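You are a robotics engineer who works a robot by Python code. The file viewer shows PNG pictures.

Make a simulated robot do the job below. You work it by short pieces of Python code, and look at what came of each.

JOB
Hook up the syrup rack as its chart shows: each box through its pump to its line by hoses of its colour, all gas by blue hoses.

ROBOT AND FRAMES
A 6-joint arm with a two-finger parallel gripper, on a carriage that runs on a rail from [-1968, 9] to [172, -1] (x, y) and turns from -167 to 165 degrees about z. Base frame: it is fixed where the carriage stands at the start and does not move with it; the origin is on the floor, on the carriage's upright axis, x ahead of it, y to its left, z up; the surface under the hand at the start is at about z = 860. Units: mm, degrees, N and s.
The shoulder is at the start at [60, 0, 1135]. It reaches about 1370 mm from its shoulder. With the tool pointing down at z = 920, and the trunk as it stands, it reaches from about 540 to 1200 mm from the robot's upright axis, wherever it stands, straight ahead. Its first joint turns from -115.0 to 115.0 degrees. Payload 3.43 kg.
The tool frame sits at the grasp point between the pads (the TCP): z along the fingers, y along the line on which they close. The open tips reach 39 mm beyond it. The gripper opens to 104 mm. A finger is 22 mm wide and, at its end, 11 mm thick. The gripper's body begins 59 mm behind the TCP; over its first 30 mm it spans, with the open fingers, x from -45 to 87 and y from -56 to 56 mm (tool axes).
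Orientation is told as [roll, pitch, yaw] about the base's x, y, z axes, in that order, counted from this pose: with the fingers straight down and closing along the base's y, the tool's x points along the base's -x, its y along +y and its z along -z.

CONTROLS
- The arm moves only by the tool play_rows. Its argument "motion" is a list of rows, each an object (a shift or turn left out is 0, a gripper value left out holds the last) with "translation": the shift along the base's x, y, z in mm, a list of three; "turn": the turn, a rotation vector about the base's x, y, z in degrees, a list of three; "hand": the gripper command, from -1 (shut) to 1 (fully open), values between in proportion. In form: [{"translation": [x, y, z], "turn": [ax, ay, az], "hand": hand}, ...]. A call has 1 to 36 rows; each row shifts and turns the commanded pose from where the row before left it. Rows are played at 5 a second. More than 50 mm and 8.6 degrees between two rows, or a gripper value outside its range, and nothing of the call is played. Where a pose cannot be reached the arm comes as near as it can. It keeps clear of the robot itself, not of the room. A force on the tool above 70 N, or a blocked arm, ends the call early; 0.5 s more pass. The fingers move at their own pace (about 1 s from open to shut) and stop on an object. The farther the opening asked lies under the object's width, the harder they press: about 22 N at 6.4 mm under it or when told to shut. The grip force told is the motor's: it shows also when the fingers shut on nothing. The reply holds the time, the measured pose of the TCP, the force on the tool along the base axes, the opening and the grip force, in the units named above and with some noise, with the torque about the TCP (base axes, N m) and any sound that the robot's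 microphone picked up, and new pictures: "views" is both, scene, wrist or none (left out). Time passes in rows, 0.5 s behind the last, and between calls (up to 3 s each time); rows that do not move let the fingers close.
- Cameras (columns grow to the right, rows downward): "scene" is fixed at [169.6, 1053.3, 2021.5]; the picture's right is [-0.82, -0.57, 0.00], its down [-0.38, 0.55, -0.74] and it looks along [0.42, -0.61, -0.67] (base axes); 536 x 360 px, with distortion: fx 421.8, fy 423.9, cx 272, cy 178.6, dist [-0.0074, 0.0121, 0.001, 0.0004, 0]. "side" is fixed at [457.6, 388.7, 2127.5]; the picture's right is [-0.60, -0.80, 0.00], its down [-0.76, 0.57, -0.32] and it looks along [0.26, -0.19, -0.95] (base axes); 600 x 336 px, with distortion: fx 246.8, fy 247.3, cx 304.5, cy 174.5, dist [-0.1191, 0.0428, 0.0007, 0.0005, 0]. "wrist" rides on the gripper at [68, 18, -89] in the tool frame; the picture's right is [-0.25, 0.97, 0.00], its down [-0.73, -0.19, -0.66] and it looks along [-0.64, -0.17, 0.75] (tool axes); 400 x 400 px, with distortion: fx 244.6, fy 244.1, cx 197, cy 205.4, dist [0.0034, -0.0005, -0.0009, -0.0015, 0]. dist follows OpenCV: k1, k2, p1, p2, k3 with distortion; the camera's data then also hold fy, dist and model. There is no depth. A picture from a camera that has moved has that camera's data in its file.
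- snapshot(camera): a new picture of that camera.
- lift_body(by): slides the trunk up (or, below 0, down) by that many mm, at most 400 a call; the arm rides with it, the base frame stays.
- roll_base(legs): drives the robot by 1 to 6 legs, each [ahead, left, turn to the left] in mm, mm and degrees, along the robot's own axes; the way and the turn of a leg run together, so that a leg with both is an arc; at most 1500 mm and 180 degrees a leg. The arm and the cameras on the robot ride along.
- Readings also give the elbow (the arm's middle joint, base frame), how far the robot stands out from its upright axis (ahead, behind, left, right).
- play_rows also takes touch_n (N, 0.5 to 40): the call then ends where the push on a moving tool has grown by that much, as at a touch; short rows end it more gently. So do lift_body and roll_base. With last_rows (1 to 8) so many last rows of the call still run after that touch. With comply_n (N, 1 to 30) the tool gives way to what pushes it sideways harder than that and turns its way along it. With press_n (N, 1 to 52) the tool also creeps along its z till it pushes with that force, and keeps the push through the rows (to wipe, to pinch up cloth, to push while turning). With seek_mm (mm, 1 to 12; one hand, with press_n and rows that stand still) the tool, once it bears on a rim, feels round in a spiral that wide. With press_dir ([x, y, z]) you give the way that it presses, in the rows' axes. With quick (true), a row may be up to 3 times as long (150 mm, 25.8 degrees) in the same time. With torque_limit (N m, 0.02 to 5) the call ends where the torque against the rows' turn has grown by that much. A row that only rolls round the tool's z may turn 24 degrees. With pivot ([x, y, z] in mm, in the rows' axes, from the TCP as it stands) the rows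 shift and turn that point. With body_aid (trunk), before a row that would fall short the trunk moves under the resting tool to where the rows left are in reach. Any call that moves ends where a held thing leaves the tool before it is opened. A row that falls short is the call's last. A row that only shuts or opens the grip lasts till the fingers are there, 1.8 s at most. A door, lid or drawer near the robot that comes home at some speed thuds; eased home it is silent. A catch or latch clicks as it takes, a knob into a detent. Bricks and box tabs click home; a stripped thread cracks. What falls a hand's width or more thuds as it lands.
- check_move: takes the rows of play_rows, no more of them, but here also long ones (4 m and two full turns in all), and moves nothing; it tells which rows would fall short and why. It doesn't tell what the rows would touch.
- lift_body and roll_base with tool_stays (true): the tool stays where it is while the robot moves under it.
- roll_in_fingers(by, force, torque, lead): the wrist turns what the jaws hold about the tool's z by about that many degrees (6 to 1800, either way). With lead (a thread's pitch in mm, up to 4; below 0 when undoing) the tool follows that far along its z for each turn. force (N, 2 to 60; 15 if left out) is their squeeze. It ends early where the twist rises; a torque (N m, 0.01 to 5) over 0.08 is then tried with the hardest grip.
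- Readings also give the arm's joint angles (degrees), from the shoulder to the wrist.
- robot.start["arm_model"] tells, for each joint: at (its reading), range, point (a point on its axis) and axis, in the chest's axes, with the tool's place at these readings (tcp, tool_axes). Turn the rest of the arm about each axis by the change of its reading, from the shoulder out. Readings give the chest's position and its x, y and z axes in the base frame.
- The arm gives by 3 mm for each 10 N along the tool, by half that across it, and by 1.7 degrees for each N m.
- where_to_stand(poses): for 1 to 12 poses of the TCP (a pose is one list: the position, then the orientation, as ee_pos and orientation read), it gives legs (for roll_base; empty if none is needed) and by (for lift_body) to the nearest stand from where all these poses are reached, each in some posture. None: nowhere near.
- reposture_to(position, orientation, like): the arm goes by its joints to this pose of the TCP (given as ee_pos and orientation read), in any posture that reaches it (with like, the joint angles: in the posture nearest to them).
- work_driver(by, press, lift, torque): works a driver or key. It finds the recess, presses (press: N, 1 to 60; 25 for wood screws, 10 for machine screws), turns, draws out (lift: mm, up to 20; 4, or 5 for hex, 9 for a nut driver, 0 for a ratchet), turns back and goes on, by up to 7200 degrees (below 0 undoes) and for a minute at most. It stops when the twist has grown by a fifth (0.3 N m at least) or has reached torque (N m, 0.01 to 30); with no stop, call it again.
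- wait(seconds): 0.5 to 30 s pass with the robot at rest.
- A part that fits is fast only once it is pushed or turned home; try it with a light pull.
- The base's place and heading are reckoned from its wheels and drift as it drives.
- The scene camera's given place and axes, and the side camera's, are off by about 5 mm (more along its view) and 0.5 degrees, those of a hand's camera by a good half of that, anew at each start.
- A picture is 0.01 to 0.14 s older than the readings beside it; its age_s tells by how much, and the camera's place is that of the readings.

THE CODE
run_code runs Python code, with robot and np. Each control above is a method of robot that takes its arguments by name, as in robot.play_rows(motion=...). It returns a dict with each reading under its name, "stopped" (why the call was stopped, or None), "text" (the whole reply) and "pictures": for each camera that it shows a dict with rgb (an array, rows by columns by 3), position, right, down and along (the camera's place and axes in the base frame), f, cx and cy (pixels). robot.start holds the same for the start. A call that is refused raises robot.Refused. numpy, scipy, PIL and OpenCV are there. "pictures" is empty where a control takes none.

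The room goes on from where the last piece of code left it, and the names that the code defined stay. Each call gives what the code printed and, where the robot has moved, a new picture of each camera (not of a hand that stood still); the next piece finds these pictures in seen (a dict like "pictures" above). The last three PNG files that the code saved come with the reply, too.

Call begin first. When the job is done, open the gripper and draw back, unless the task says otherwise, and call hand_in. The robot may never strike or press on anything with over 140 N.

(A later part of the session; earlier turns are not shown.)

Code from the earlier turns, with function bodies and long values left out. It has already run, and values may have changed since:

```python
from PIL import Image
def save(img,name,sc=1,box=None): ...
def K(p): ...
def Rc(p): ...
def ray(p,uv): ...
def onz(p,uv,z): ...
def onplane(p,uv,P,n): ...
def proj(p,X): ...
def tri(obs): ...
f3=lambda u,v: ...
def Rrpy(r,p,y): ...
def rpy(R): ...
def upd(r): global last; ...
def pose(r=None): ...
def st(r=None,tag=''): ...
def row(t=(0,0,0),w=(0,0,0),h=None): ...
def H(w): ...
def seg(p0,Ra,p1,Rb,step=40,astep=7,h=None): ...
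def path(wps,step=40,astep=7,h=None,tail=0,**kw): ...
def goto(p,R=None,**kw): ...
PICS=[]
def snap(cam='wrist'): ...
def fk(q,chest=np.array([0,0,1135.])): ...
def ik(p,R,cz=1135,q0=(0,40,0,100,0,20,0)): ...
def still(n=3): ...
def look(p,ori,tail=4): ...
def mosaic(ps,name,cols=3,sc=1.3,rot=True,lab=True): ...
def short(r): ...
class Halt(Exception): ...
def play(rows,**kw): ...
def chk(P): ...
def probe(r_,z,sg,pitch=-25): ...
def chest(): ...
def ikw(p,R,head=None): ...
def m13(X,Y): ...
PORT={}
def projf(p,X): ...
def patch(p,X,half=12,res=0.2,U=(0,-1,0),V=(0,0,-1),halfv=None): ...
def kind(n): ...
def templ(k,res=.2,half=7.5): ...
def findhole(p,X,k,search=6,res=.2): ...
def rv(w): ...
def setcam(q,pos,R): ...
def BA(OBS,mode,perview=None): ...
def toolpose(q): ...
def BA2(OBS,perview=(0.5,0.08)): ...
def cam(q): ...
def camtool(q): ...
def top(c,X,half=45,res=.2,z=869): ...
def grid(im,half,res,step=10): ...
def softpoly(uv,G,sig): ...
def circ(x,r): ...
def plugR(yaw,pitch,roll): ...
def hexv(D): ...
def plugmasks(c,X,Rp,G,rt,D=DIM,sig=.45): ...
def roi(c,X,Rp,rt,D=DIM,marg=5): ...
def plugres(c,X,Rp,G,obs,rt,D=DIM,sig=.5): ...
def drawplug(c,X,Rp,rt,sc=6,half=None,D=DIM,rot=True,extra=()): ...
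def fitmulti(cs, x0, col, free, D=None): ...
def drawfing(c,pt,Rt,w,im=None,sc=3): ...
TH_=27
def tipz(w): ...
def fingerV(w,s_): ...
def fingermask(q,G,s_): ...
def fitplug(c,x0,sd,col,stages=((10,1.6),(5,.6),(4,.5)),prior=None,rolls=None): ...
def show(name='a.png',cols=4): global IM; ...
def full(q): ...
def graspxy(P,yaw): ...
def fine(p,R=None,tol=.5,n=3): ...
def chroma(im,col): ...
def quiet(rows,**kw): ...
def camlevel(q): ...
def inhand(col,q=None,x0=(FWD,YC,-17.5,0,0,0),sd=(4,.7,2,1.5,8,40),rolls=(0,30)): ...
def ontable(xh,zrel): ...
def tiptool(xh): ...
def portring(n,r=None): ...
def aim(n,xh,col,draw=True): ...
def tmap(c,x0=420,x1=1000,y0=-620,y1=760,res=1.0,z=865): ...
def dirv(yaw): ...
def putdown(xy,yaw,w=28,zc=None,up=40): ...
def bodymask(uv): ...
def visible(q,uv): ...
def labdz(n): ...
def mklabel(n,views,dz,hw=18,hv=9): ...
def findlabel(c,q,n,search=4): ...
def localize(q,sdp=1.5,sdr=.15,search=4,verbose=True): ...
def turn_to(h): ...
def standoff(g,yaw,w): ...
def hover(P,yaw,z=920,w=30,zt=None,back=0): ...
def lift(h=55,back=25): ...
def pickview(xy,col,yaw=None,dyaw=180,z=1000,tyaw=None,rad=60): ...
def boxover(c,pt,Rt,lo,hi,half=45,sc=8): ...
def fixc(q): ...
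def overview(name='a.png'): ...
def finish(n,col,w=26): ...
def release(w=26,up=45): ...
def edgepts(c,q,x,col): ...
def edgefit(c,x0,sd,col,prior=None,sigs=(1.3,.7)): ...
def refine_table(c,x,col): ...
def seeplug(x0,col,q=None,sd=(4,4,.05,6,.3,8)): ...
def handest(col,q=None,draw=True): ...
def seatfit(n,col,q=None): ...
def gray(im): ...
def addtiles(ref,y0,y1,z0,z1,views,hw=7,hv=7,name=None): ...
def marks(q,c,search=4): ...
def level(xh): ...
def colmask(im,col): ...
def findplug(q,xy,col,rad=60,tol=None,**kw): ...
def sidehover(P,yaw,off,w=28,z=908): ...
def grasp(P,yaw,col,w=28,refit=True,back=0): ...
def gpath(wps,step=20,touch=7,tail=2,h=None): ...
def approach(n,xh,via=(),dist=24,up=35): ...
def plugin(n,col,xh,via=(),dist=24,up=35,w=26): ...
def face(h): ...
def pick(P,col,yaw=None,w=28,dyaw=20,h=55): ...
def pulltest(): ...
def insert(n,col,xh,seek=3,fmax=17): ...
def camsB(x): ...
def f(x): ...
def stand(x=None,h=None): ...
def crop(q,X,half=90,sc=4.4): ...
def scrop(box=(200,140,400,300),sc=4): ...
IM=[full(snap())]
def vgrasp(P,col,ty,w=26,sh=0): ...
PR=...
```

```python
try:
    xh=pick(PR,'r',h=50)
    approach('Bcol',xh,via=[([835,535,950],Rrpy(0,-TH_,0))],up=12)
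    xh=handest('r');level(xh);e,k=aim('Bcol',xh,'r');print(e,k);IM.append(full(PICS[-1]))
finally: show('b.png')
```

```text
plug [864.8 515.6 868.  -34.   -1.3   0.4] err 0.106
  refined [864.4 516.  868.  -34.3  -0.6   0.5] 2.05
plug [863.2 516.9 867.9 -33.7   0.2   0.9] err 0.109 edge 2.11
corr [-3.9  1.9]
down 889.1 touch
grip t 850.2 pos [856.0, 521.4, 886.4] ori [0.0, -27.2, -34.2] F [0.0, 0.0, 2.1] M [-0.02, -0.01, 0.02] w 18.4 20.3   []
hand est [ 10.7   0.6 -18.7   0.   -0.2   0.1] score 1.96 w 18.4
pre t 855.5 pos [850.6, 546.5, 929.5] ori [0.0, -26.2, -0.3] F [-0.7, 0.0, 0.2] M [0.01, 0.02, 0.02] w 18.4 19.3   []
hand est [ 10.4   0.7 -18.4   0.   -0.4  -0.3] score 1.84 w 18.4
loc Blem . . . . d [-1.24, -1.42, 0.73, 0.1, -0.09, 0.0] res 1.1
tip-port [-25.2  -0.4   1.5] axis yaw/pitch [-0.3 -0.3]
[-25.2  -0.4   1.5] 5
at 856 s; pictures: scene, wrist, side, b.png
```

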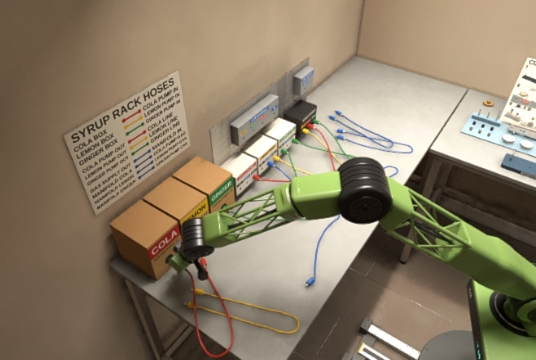

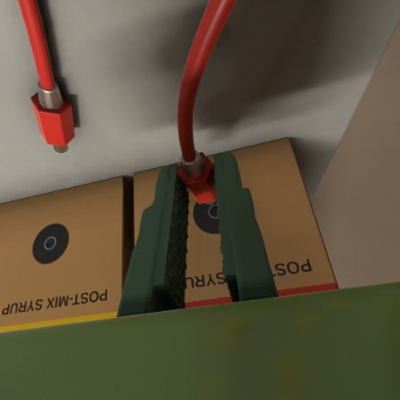

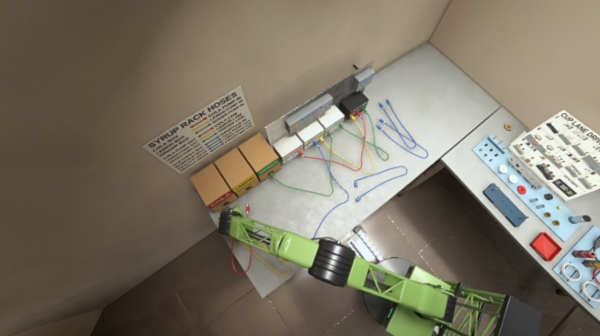

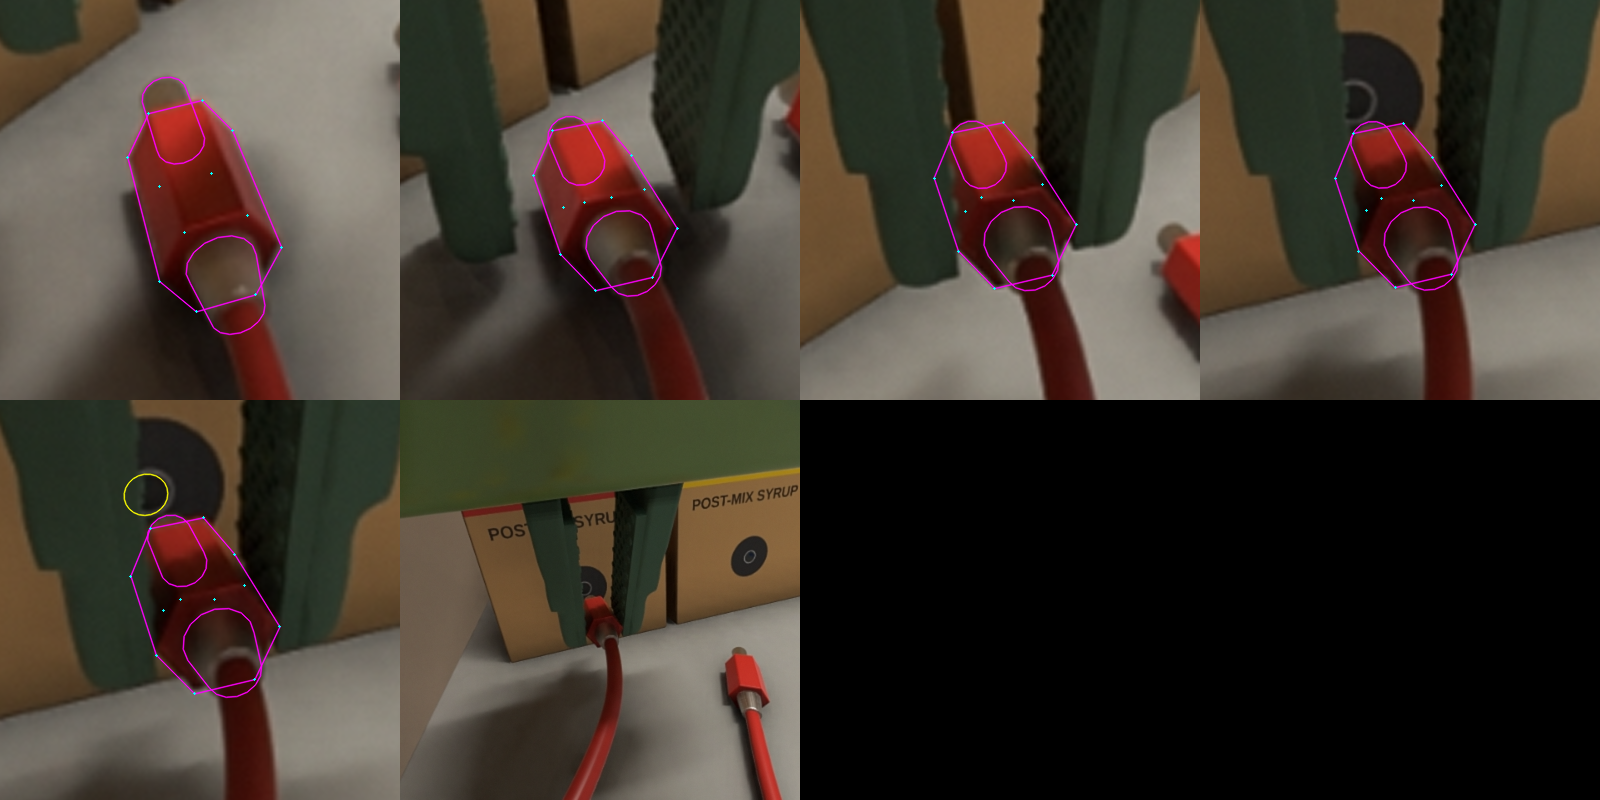

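```python
try:
    PORT['Bcol']=PORT['Bcol']+np.array([0,-.6,0])
    ok=insert('Bcol','r',xh,fmax=14)
    if ok: finish('Bcol','r')
finally: show('b.png')
```

```text
loc Blem . . . . d [-1.24, -1.42, 0.73, 0.1, -0.09, 0.0] res 1.1
tip-port [-25.2   0.2   1.5] axis yaw/pitch [-0.3 -0.3]
loc Blem . . . . d [-0.86, -1.54, 0.7, 0.02, -0.13, 0.07] res 1.3
tip-port [-5.  -0.9  0.7] axis yaw/pitch [-0.2 -0.3]
first push depth 6.3 free [-3.7, -1.3, 3.1]
EXTRA {'heard': 'snap'}
push 14.4 t 862.8 pos [890.0, 545.7, 928.0] ori [-0.2, -25.8, -0.4] F [-4.7, 0.9, 2.9] M [0.02, -0.03, 0.02] w 18.4 19.4 STOP: stopped in row 12: the force on the tool changed by as much as was asked; the commanded pose now lies on the row's line, as far along as the tool got [('heard', 'snap')]
loc . . d [-1.19, -1.36, 0.31, 0.0, -0.01, -0.02] res 0.1
tip-port [14.2 -0.6 -0. ] axis yaw/pitch [-0.5 -0.8]
depth 14.2 heard snap ok True
pull: F [6.44, 2.03, 1.63] dx -0.3 cmd 2.9
back [889.8, 545.6, 927.7] [0.58, -0.42, 2.97]
seat Bcol gap 0.1 ang [-0.7 -0.9  1.9] 2.22 marks 6
at 869 s; pictures: scene, wrist, side, b.png
```

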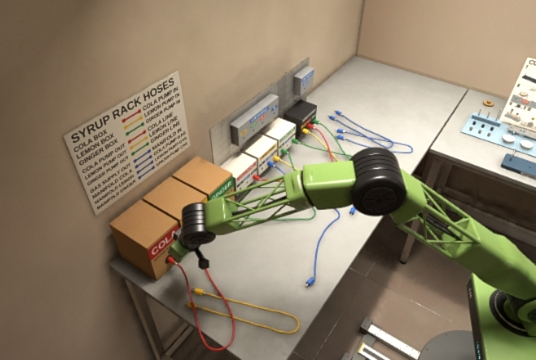

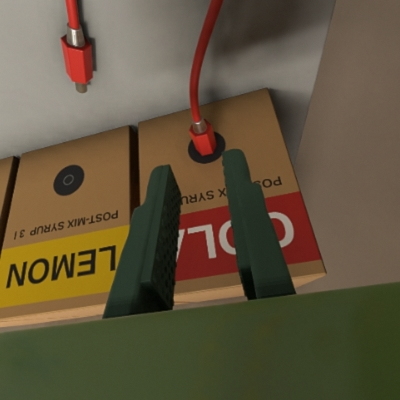

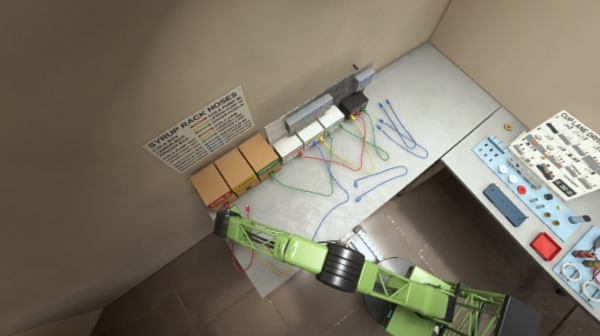

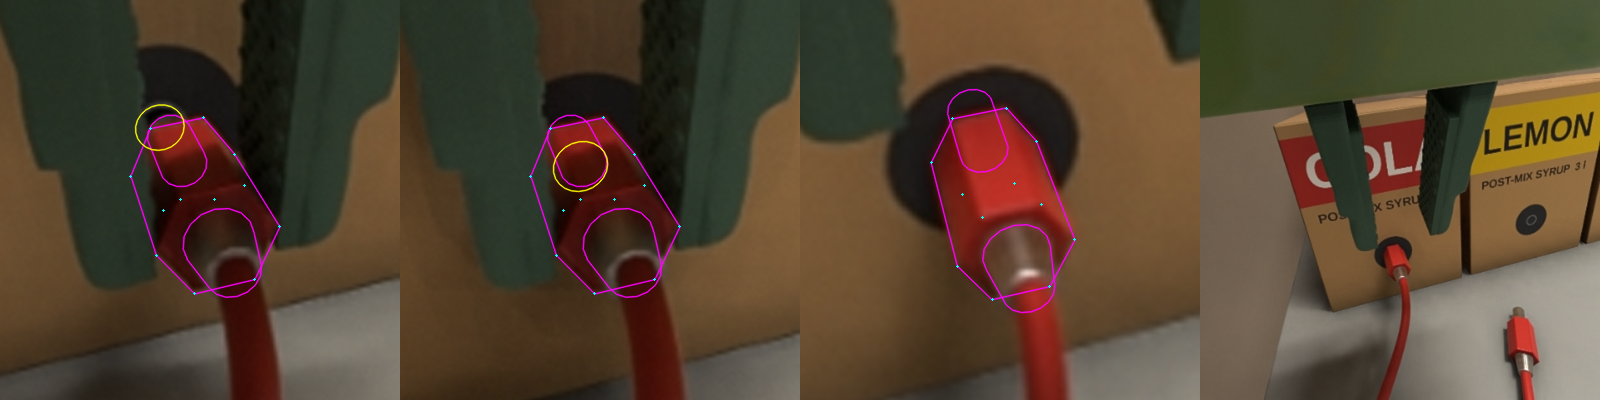

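```python
Rp=Rrpy(0,-TH_,0)
try:
    P,e=pickview((836,474),'r',yaw=-33,dyaw=25,rad=35)
    xh=pick(P,'r',h=75)
    gpath([([780,440,1100],Rrpy(0,-TH_,-25)),([790,300,1100],Rrpy(0,-TH_,-15)),([825,170,1030],Rp)]);st()
    IM.append(scrop((140,160,360,360)))
finally: show('b.png')
```

```text
plug [834.7 475.3 868.  -32.   -1.7  -1. ] err 0.08
  refined [834.4 475.6 868.  -32.5   0.1   3.5] 2.47
plug [835.2 473.3 868.  -31.8  -1.5   0.2] err 0.107
  refined [834.9 473.7 868.  -32.4  -0.6   0.7] 2.1
plug [835.9 472.  868.  -32.   -0.5   0.4] err 0.114 edge 2.27
corr [-1.3 -1.5]
down 887.9 touch
grip t 878.8 pos [824.3, 479.0, 887.5] ori [-0.2, -26.9, -32.4] F [1.7, -0.8, 2.7] M [-0.03, -0.04, -0.02] w 18.3 21.2   []
hand est [ 11.    0.6 -19.    0.   -2.1  -0.8] score 1.97 w 18.3
 t 898.6 pos [827.6, 170.7, 1030.3] ori [0.1, -27.3, -0.2] F [0.0, 0.4, -0.4] M [0.0, -0.03, -0.02] w 18.3 21.1   []
at 899 s; pictures: scene, wrist, side, b.png
```

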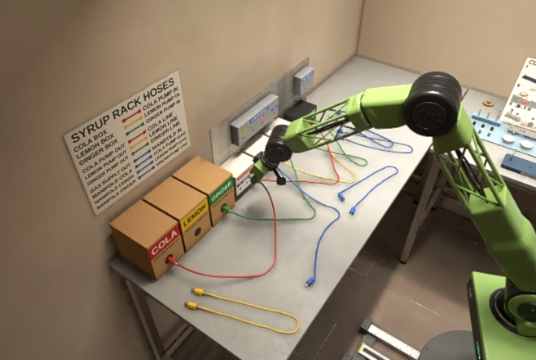

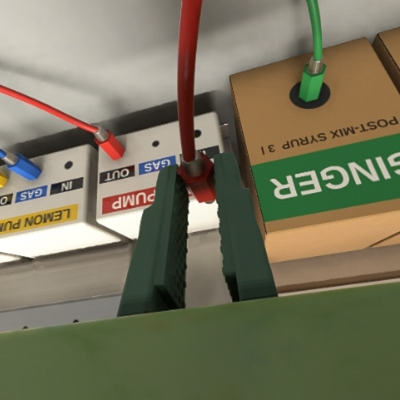

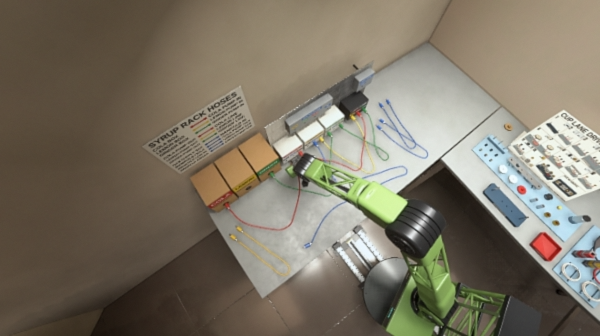

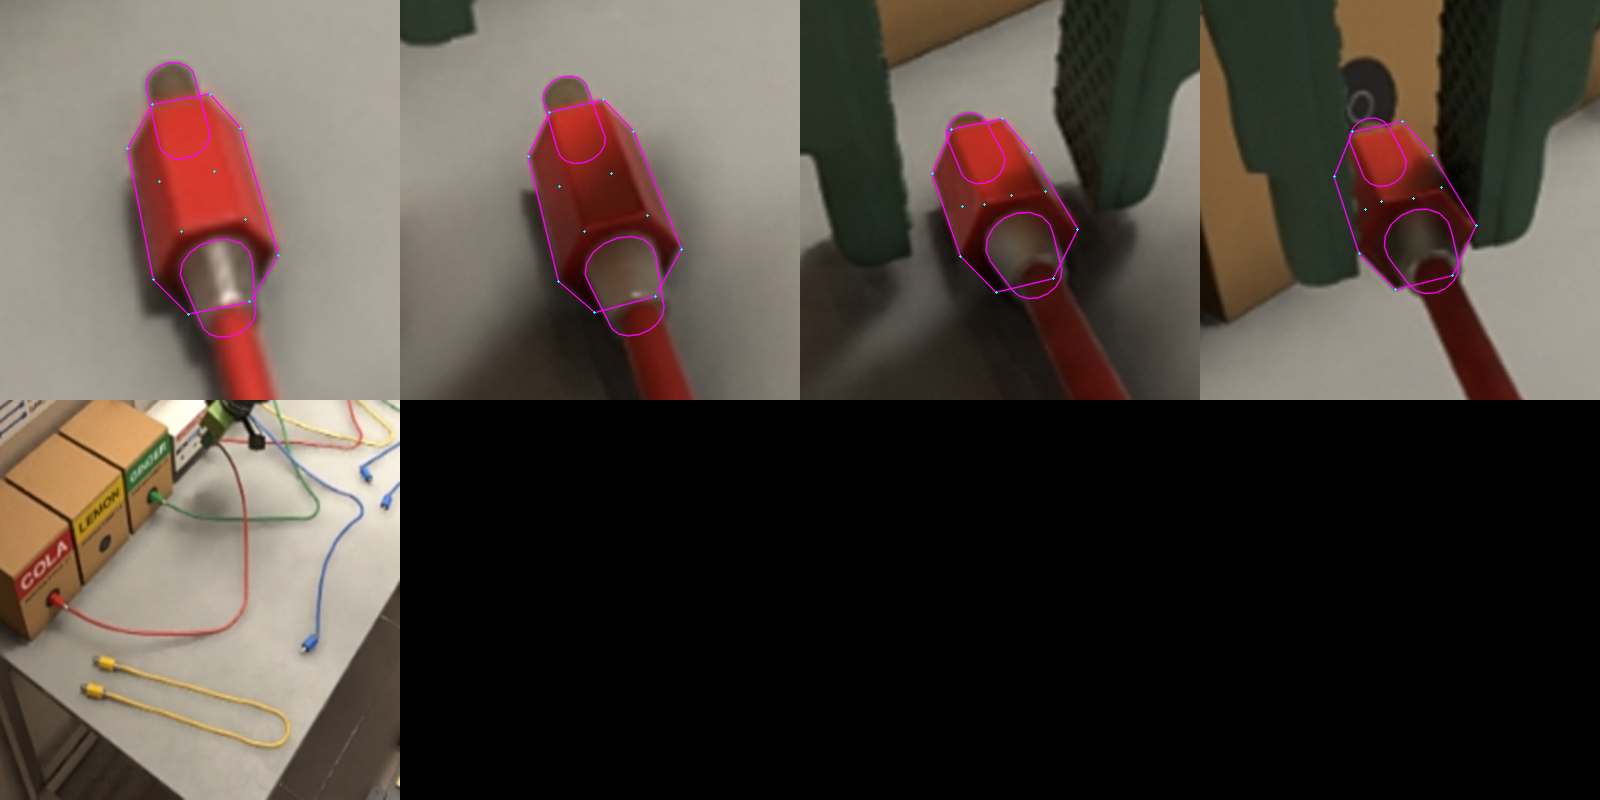

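```python
try:
    ok,xh=plugin('cIN','r',xh)
finally: show('b.png')
```

```text
pre t 904.1 pos [853.4, 162.3, 936.9] ori [0.3, -25.0, -0.4] F [-1.1, -0.9, 0.2] M [-0.01, 0.03, 0.01] w 18.3 21.0   []
hand est [ 10.8   0.7 -19.4   0.    0.1   1.3] score 2.15 w 18.3
loc lIN . . . . . d [-0.86, 0.17, 0.26, -0.01, -0.01, 0.04] res 0.2
tip-port [-26.1   0.2  -1.8] axis yaw/pitch [0.2 0.1]
loc lIN . . . . d [-0.27, 0.19, -0.03, 0.03, -0.01, 0.04] res 0.3
tip-port [-4.   0.1  0.4] axis yaw/pitch [0.2 0.1]
first push depth 6.1 free [-2.2, 4.0, 1.8]
EXTRA {'heard': 'snap'}
push 14.2 t 912.1 pos [891.9, 163.1, 938.8] ori [-0.2, -26.9, 0.3] F [-1.9, 1.8, 0.3] M [0.03, 0.04, 0.02] w 18.3 20.8 STOP: stopped in row 14: the force on the tool changed by as much as was asked; the commanded pose now lies on the row's line, as far along as the tool got [('heard', 'snap')]
loc . . . d [-0.53, 0.11, -0.95, -0.04, -0.0, 0.01] res 0.2
tip-port [13.5  0.4 -0.5] axis yaw/pitch [ 0.2 -0.2]
depth 13.5 heard snap ok True
pull: F [7.15, 2.08, 0.19] dx -0.3 cmd 2.9
back [891.7, 163.0, 938.6] [-0.18, 0.53, -0.01]
seat cIN gap 0.4 ang [ 0.4 -0.7  1.3] 2.5 marks 11
at 918 s; pictures: scene, wrist, side, b.png
```

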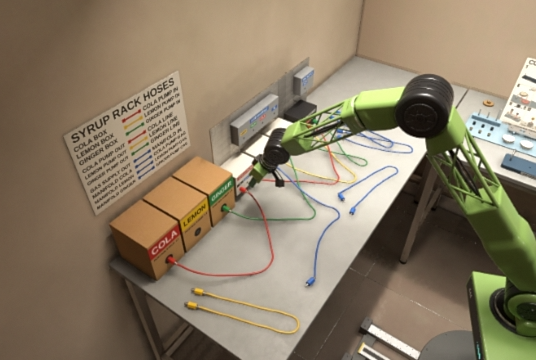

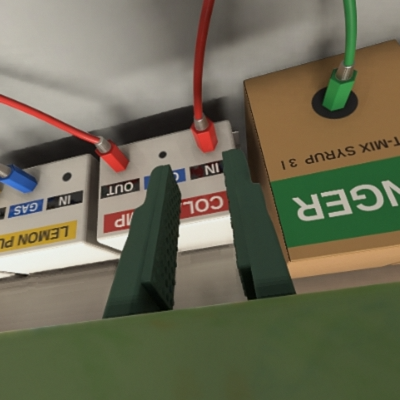

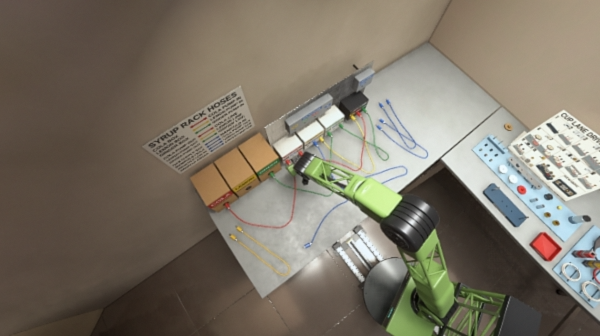

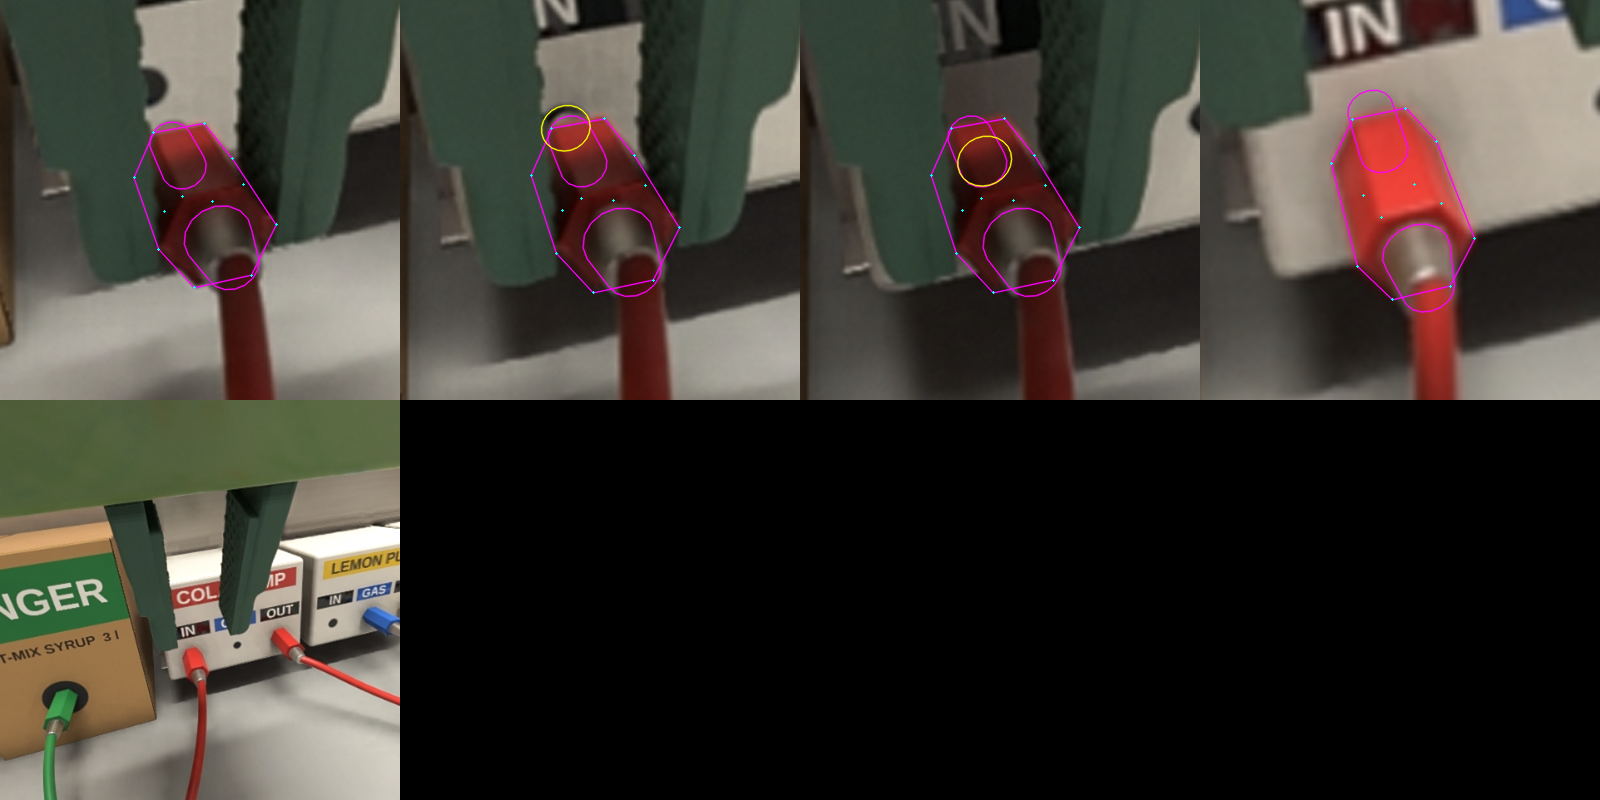

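```python
try:
    goto([780,300,1060],Rp,tail=0)
    P,e=pickview((778,566),'y',yaw=15,dyaw=25,rad=30)
    xh=pick(P,'y',h=75)
    gpath([([720,480,1020],Rrpy(0,-TH_,0)),([640,370,1070],Rrpy(0,-TH_,-25)),([690,250,1120],Rrpy(0,-TH_,-30))],touch=5);st()
    IM.append(scrop((140,160,360,360)))
finally: show('b.png')
```

```text
plug [773.5 564.9 868.   18.7  -2.6  -2.9] err 0.086
  refined [773.1 564.5 868.   18.7  -0.2   1.6] 2.61
plug [772.8 564.9 868.   18.5  -0.5  -0.1] err 0.108
  refined [773.1 565.  868.   17.3  -0.6  -0.1] 1.8
plug [772.5 564.8 868.   19.    0.7   0.2] err 0.115 edge 2.05
corr [0.7 1.6]
down 888.2 touch
grip t 928.5 pos [762.2, 562.2, 885.6] ori [-0.1, -27.4, 17.7] F [0.6, 0.4, 3.5] M [0.01, -0.05, 0.0] w 18.3 21.6   []
hand est [ 11.    0.6 -19.1   0.    0.2   0. ] score 2.41 w 18.3
 t 945.9 pos [690.2, 248.8, 1120.4] ori [-0.3, -27.0, -30.3] F [0.8, -0.4, -0.5] M [0.03, -0.01, 0.01] w 18.3 21.3   []
at 946 s; pictures: scene, wrist, side, b.png
```

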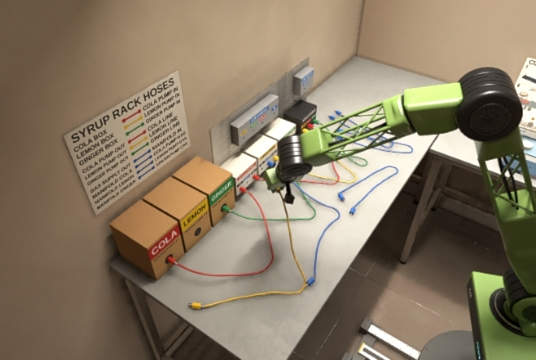

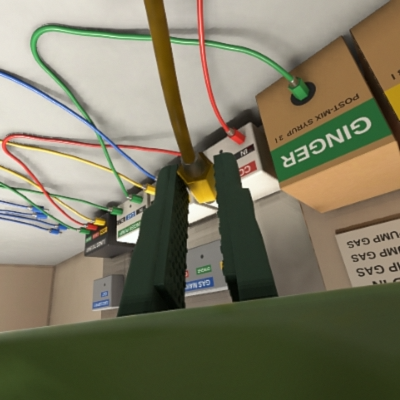

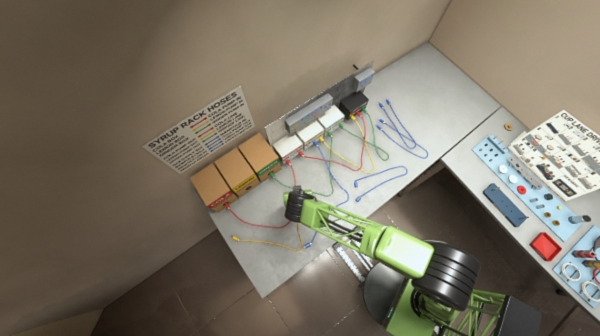

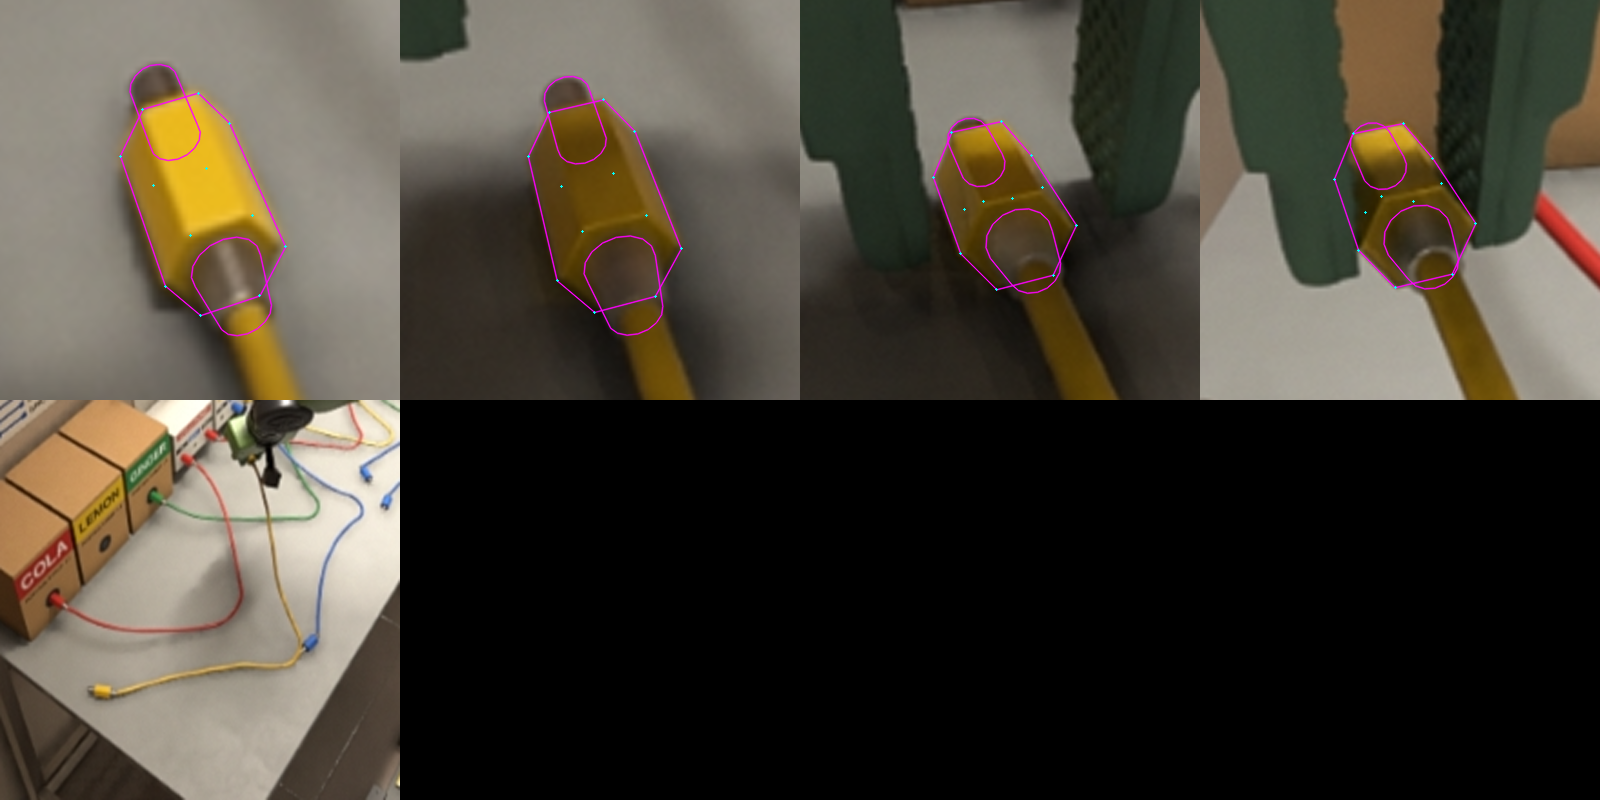

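```python
try:
    gpath([([750,240,1130],Rrpy(0,-TH_,-20))],touch=5)
    stand(None,13);st()
    IM.append(scrop((140,160,360,360)))
    gpath([([830,40,1060],Rp)],touch=5);st()
    IM.append(scrop((140,160,360,360)))
    print(ikw(np.array([890,23,938.]),Rp),ikw(np.array([890,408,930.]),Rp),ikw(np.array([740,570,886.]),Rp))
finally: show('b.png')
```

```text
stand [-134.0, -1.8, 13.1] [776.4, 101.6, 1129.9]  {}
 t 950.1 pos [776.4, 101.6, 1129.9] ori [0.2, -27.4, -28.8] F [0.0, -0.2, -0.2] M [0.02, -0.02, -0.02] w 18.3 21.6   []
 t 955.0 pos [828.1, 39.2, 1059.4] ori [0.2, -27.2, -0.1] F [-0.1, 0.4, -0.4] M [-0.02, -0.02, -0.03] w 18.3 21.0   []
(array([12.3, 41.9,  0. , 90.2, -0.8, 20.9,  1.3]), np.float64(0.0)) (array([-11.5,  48.5,   0. ,  75.9, -20.5,  32.4,  39.6]), np.float64(0.0)) (array([-24.8,  47.2,   0. ,  85.4, -34. ,  29.9,  65. ]), np.float64(0.0))
at 955 s; pictures: scene, wrist, side, b.png
```

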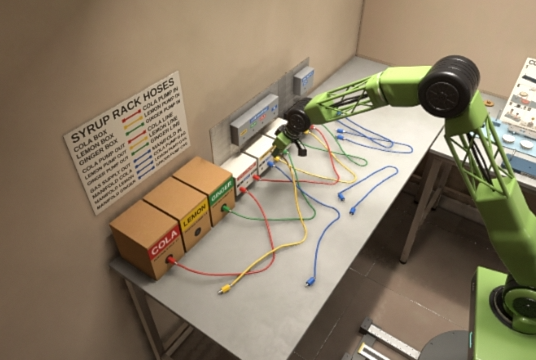

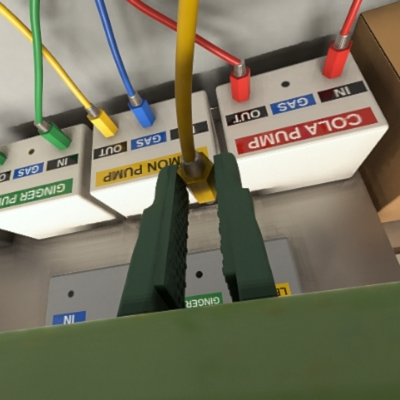

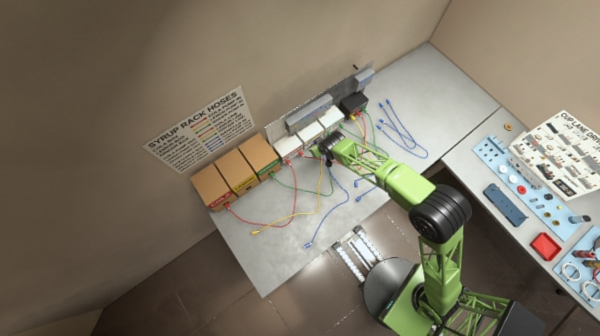

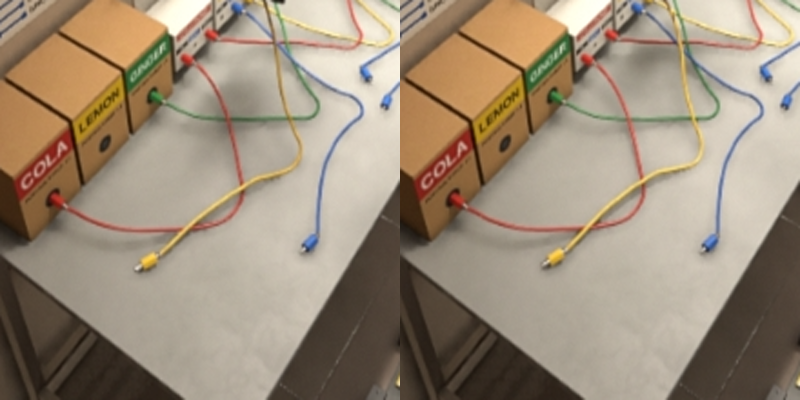

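```python
try:
    ok,xh=plugin('lIN','y',xh,w=25)
finally: show('b.png')
```

```text
pre t 961.7 pos [853.3, 22.6, 937.1] ori [0.2, -27.3, -0.3] F [-0.2, 0.5, -0.9] M [0.01, 0.02, -0.01] w 18.3 20.6   []
hand est [ 10.4   0.7 -18.9   0.    0.7   1.7] score 2.14 w 18.3
loc cGAS . . . . . . d [0.17, -0.14, 0.24, -0.02, -0.0, 0.01] res 0.1
tip-port [-23.3  -0.2   0.1] axis yaw/pitch [-0.2 -0.4]
loc cGAS . . . . . d [-0.3, 0.22, 0.34, -0.03, 0.0, 0.02] res 0.3
tip-port [-5.7  0.8 -0.9] axis yaw/pitch [-0.2 -0.4]
first push depth 5.5 free [-3.5, 1.1, -0.2]
EXTRA {'heard': 'snap'}
push 14.1 t 969.9 pos [891.9, 22.4, 937.3] ori [0.1, -27.0, -0.2] F [-5.9, 1.2, -1.1] M [-0.01, 0.09, -0.01] w 18.3 20.9 STOP: stopped in row 15: the force on the tool changed by as much as was asked; the commanded pose now lies on the row's line, as far along as the tool got [('heard', 'snap')]
loc . . . . d [-0.55, 0.17, -0.07, -0.01, -0.0, 0.0] res 0.2
tip-port [13.7  0.  -0.5] axis yaw/pitch [-0.1 -0.7]
depth 13.7 heard snap ok True
pull: F [6.93, 1.26, 0.22] dx -0.2 cmd 3.1
back [891.8, 22.3, 937.3] [-2.15, 1.88, -0.58]
seat lIN gap -0.0 ang [-0.2  0.1 -0.1] 2.78 marks 13
at 976 s; pictures: scene, wrist, side, b.png
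```

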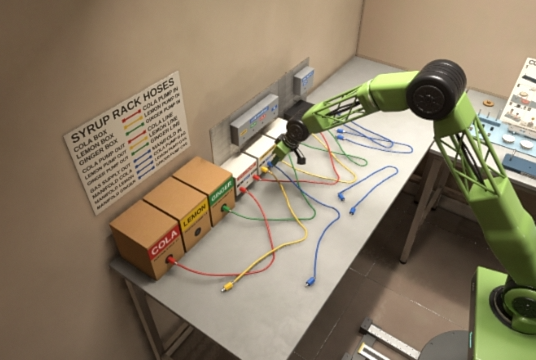

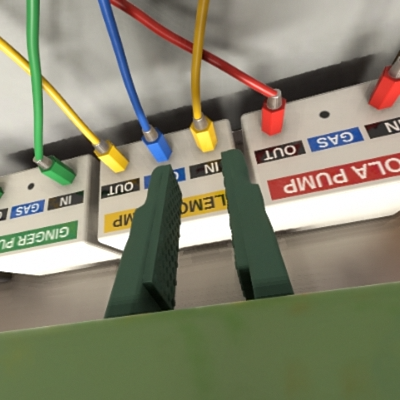

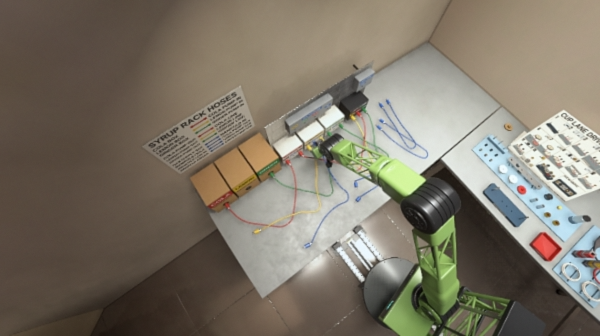

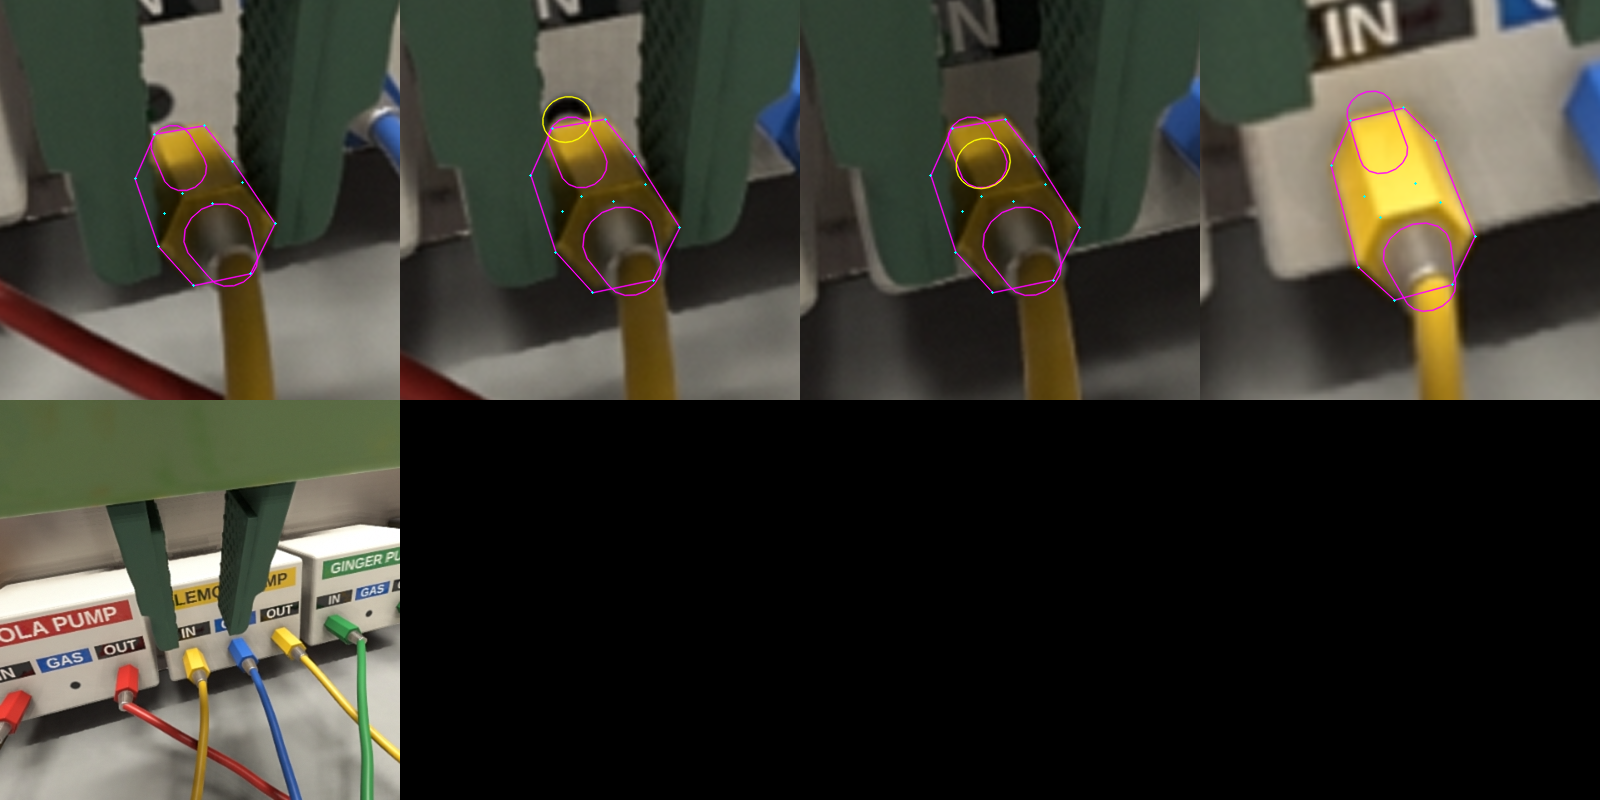

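```python
try:
    goto([740,100,1060],Rp,tail=0)
    stand(None,24)
    Pg=onz(fixc(snap('scene')),(228,287),868);print(Pg)
    for y_ in (30,60,80,100): print(y_,ikw(np.array([Pg[0],Pg[1],886.]),Rrpy(0,-TH_,y_)),ikw(np.array([Pg[0],Pg[1]-20,990.]),Rrpy(0,-TH_,y_))[0])
    P,e=pickview(Pg[:2],'y',yaw=65,dyaw=45,rad=40,tyaw=0);print(P,e);IM.append(full(PICS[-1]))
finally: show('b.png')
```

```text
stand [-134.9, 3.8, 24.3] [706.9, 266.4, 1061.5]  {}
[706.1 503.7 868. ]
30 (array([-7.6, 41.8,  0. , 98.9, -3.4, 12.4,  4.7]), np.float64(0.0)) [-6.4 35.5  0.  96.5 -0.5 21.   0.8]
60 (array([ -4.2,  42.6,   0. ,  96.9,  40. ,  21.9, -66.8]), np.float64(0.0)) [ -3.   36.5   0.   94.4  30.2  29.4 -57. ]
80 (array([ -2.6,  44. ,   0. ,  93.4,  42.1,  33. , -87.4]), np.float64(0.0)) [ -1.4  38.1   0.   90.9  35.1  40.2 -79.7]
100 (array([  -1.6,   45.9,    0. ,   88.6,   38.5,   44.6, -102.2]), np.float64(0.0)) [ -0.4  40.3   0.   86.   34.   51.8 -96.6]
plug [711.3 498.7 868.   77.9  -0.9   0.5] err 0.076
  refined [713.2 498.1 868.   76.8   0.  -12.1] 2.89
[713.2 498.1  76.8] 0.07591394944983836
at 980 s; pictures: scene, wrist, side, b.png
```

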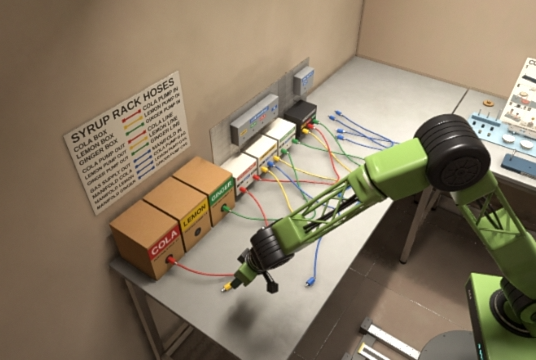

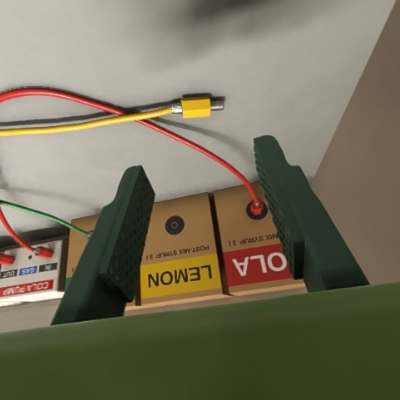

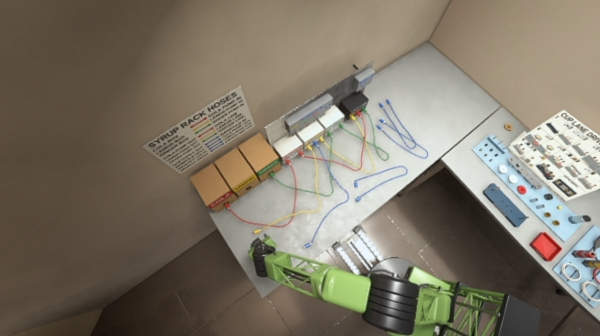

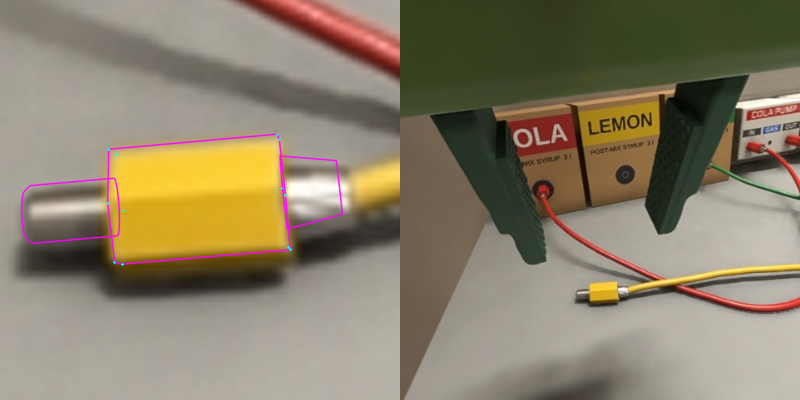

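```python
try:
    xh=pick(np.array([712,498.5,77.5]),'y',h=85)
    gpath([([740,470,1010],Rrpy(0,-TH_,45)),([810,415,990],Rp)],touch=5);st()
    approach('Blem',xh,up=25)
    xh=handest('y');level(xh);e,k=aim('Blem',xh,'y');print(e,k);IM.append(full(PICS[-1]))
finally: show('b.png')
```

```text
plug [709.9 498.2 868.   74.8   0.2  -1.2] err 0.08
  refined [709.9 498.2 868.   75.   -0.   -0.3] 1.91
plug [710.6 499.4 868.   74.8   0.3   0.5] err 0.091 edge 2.01
corr [-0.1  0. ]
down 887.0 touch
grip t 990.0 pos [707.4, 487.9, 886.4] ori [-0.2, -26.9, 75.0] F [0.5, -0.2, 2.7] M [0.01, 0.03, -0.01] w 18.7 20.9   []
hand est [ 11.    0.8 -18.9   0.   -0.    2.8] score 2.08 w 18.7
 t 998.0 pos [810.8, 416.8, 990.7] ori [-0.2, -27.7, -0.3] F [-0.2, 0.4, -0.5] M [-0.01, 0.03, -0.01] w 18.7 21.0   []
pre t 1002.4 pos [850.5, 408.3, 928.2] ori [-0.1, -26.9, -0.2] F [-0.5, -0.4, -0.6] M [0.0, 0.01, 0.0] w 18.7 21.1   []
hand est [ 10.3   0.7 -18.3   0.   -0.3  -0.5] score 2.34 w 18.7
loc . . . . . . d [-0.38, -0.63, 0.25, -0.02, -0.0, 0.07] res 0.8
tip-port [-23.2   0.6  -0.1] axis yaw/pitch [-0.2  0.2]
[-23.2   0.6  -0.1] 6
at 1003 s; pictures: scene, wrist, side, b.png
```

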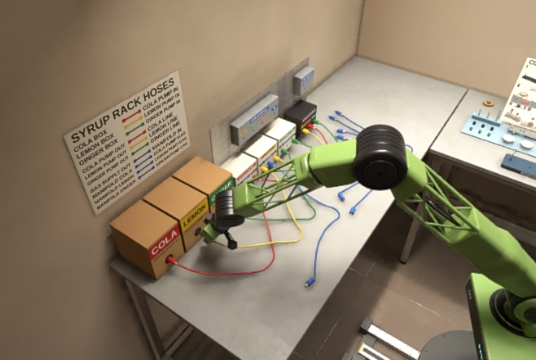

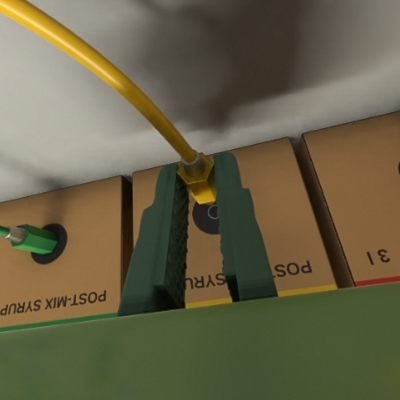

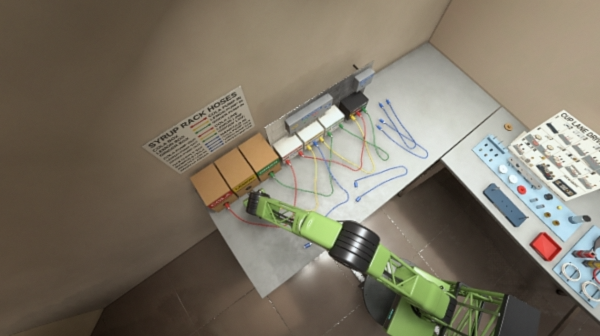

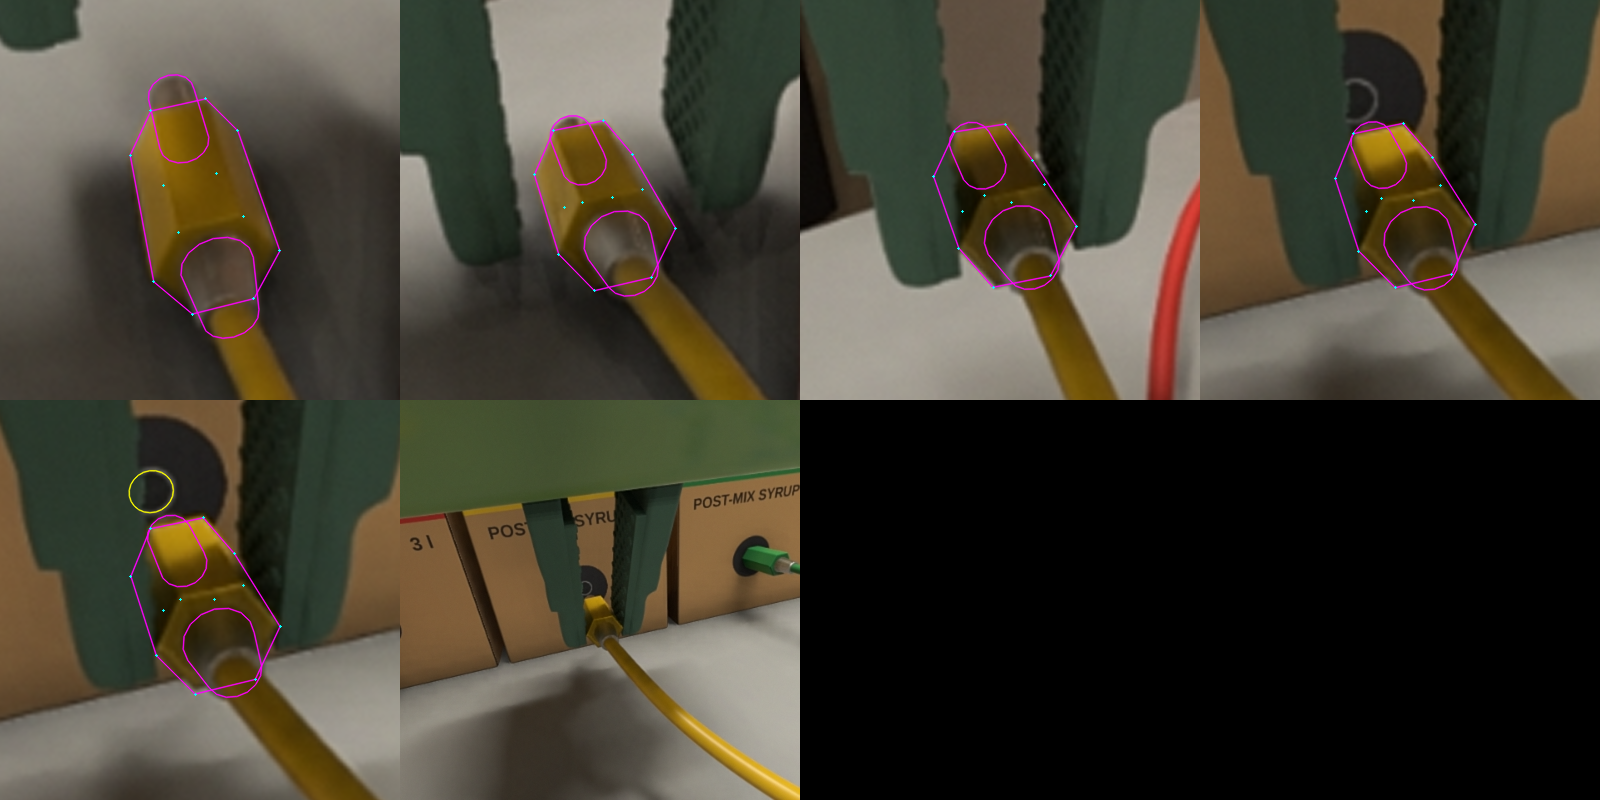

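```python
try:
    ok=insert('Blem','y',xh,fmax=14)
    if ok:
        finish('Blem','y')
        goto([720,400,1120],Rp,tail=1);overview()
finally: show('b.png')
```

```text
loc . . . . . . d [-0.38, -0.63, 0.25, -0.02, -0.0, 0.08] res 0.8
tip-port [-23.2   0.6  -0.1] axis yaw/pitch [-0.2  0.2]
loc . . . . . d [0.03, -0.62, 0.9, 0.02, -0.01, 0.03] res 0.6
tip-port [-4.6 -0.5 -0.9] axis yaw/pitch [-0.2  0.3]
first push depth 8.3 free [-1.6, -1.3, -1.5]
EXTRA {'heard': 'snap'}
push 14.8 t 1010.0 pos [887.7, 408.6, 928.8] ori [-0.2, -26.4, -0.1] F [-3.6, 1.7, 0.2] M [-0.01, 0.02, 0.02] w 18.7 21.0 STOP: stopped in row 12: the force on the tool changed by as much as was asked; the commanded pose now lies on the row's line, as far along as the tool got [('heard', 'snap')]
loc . . . d [0.14, -0.7, -0.26, 0.01, 0.0, -0.01] res 0.1
tip-port [14.5  0.1 -0.1] axis yaw/pitch [-0.2 -0.3]
depth 14.5 heard snap ok True
pull: F [4.43, 0.48, 0.63] dx -0.2 cmd 2.8
back [887.5, 408.4, 928.5] [2.9, 0.8, 0.76]
seat Blem gap -0.5 ang [ 0.2 -1.2 59.7] 2.84 marks 8
at 1017 s; pictures: scene, wrist, side, a.png, b.png
```

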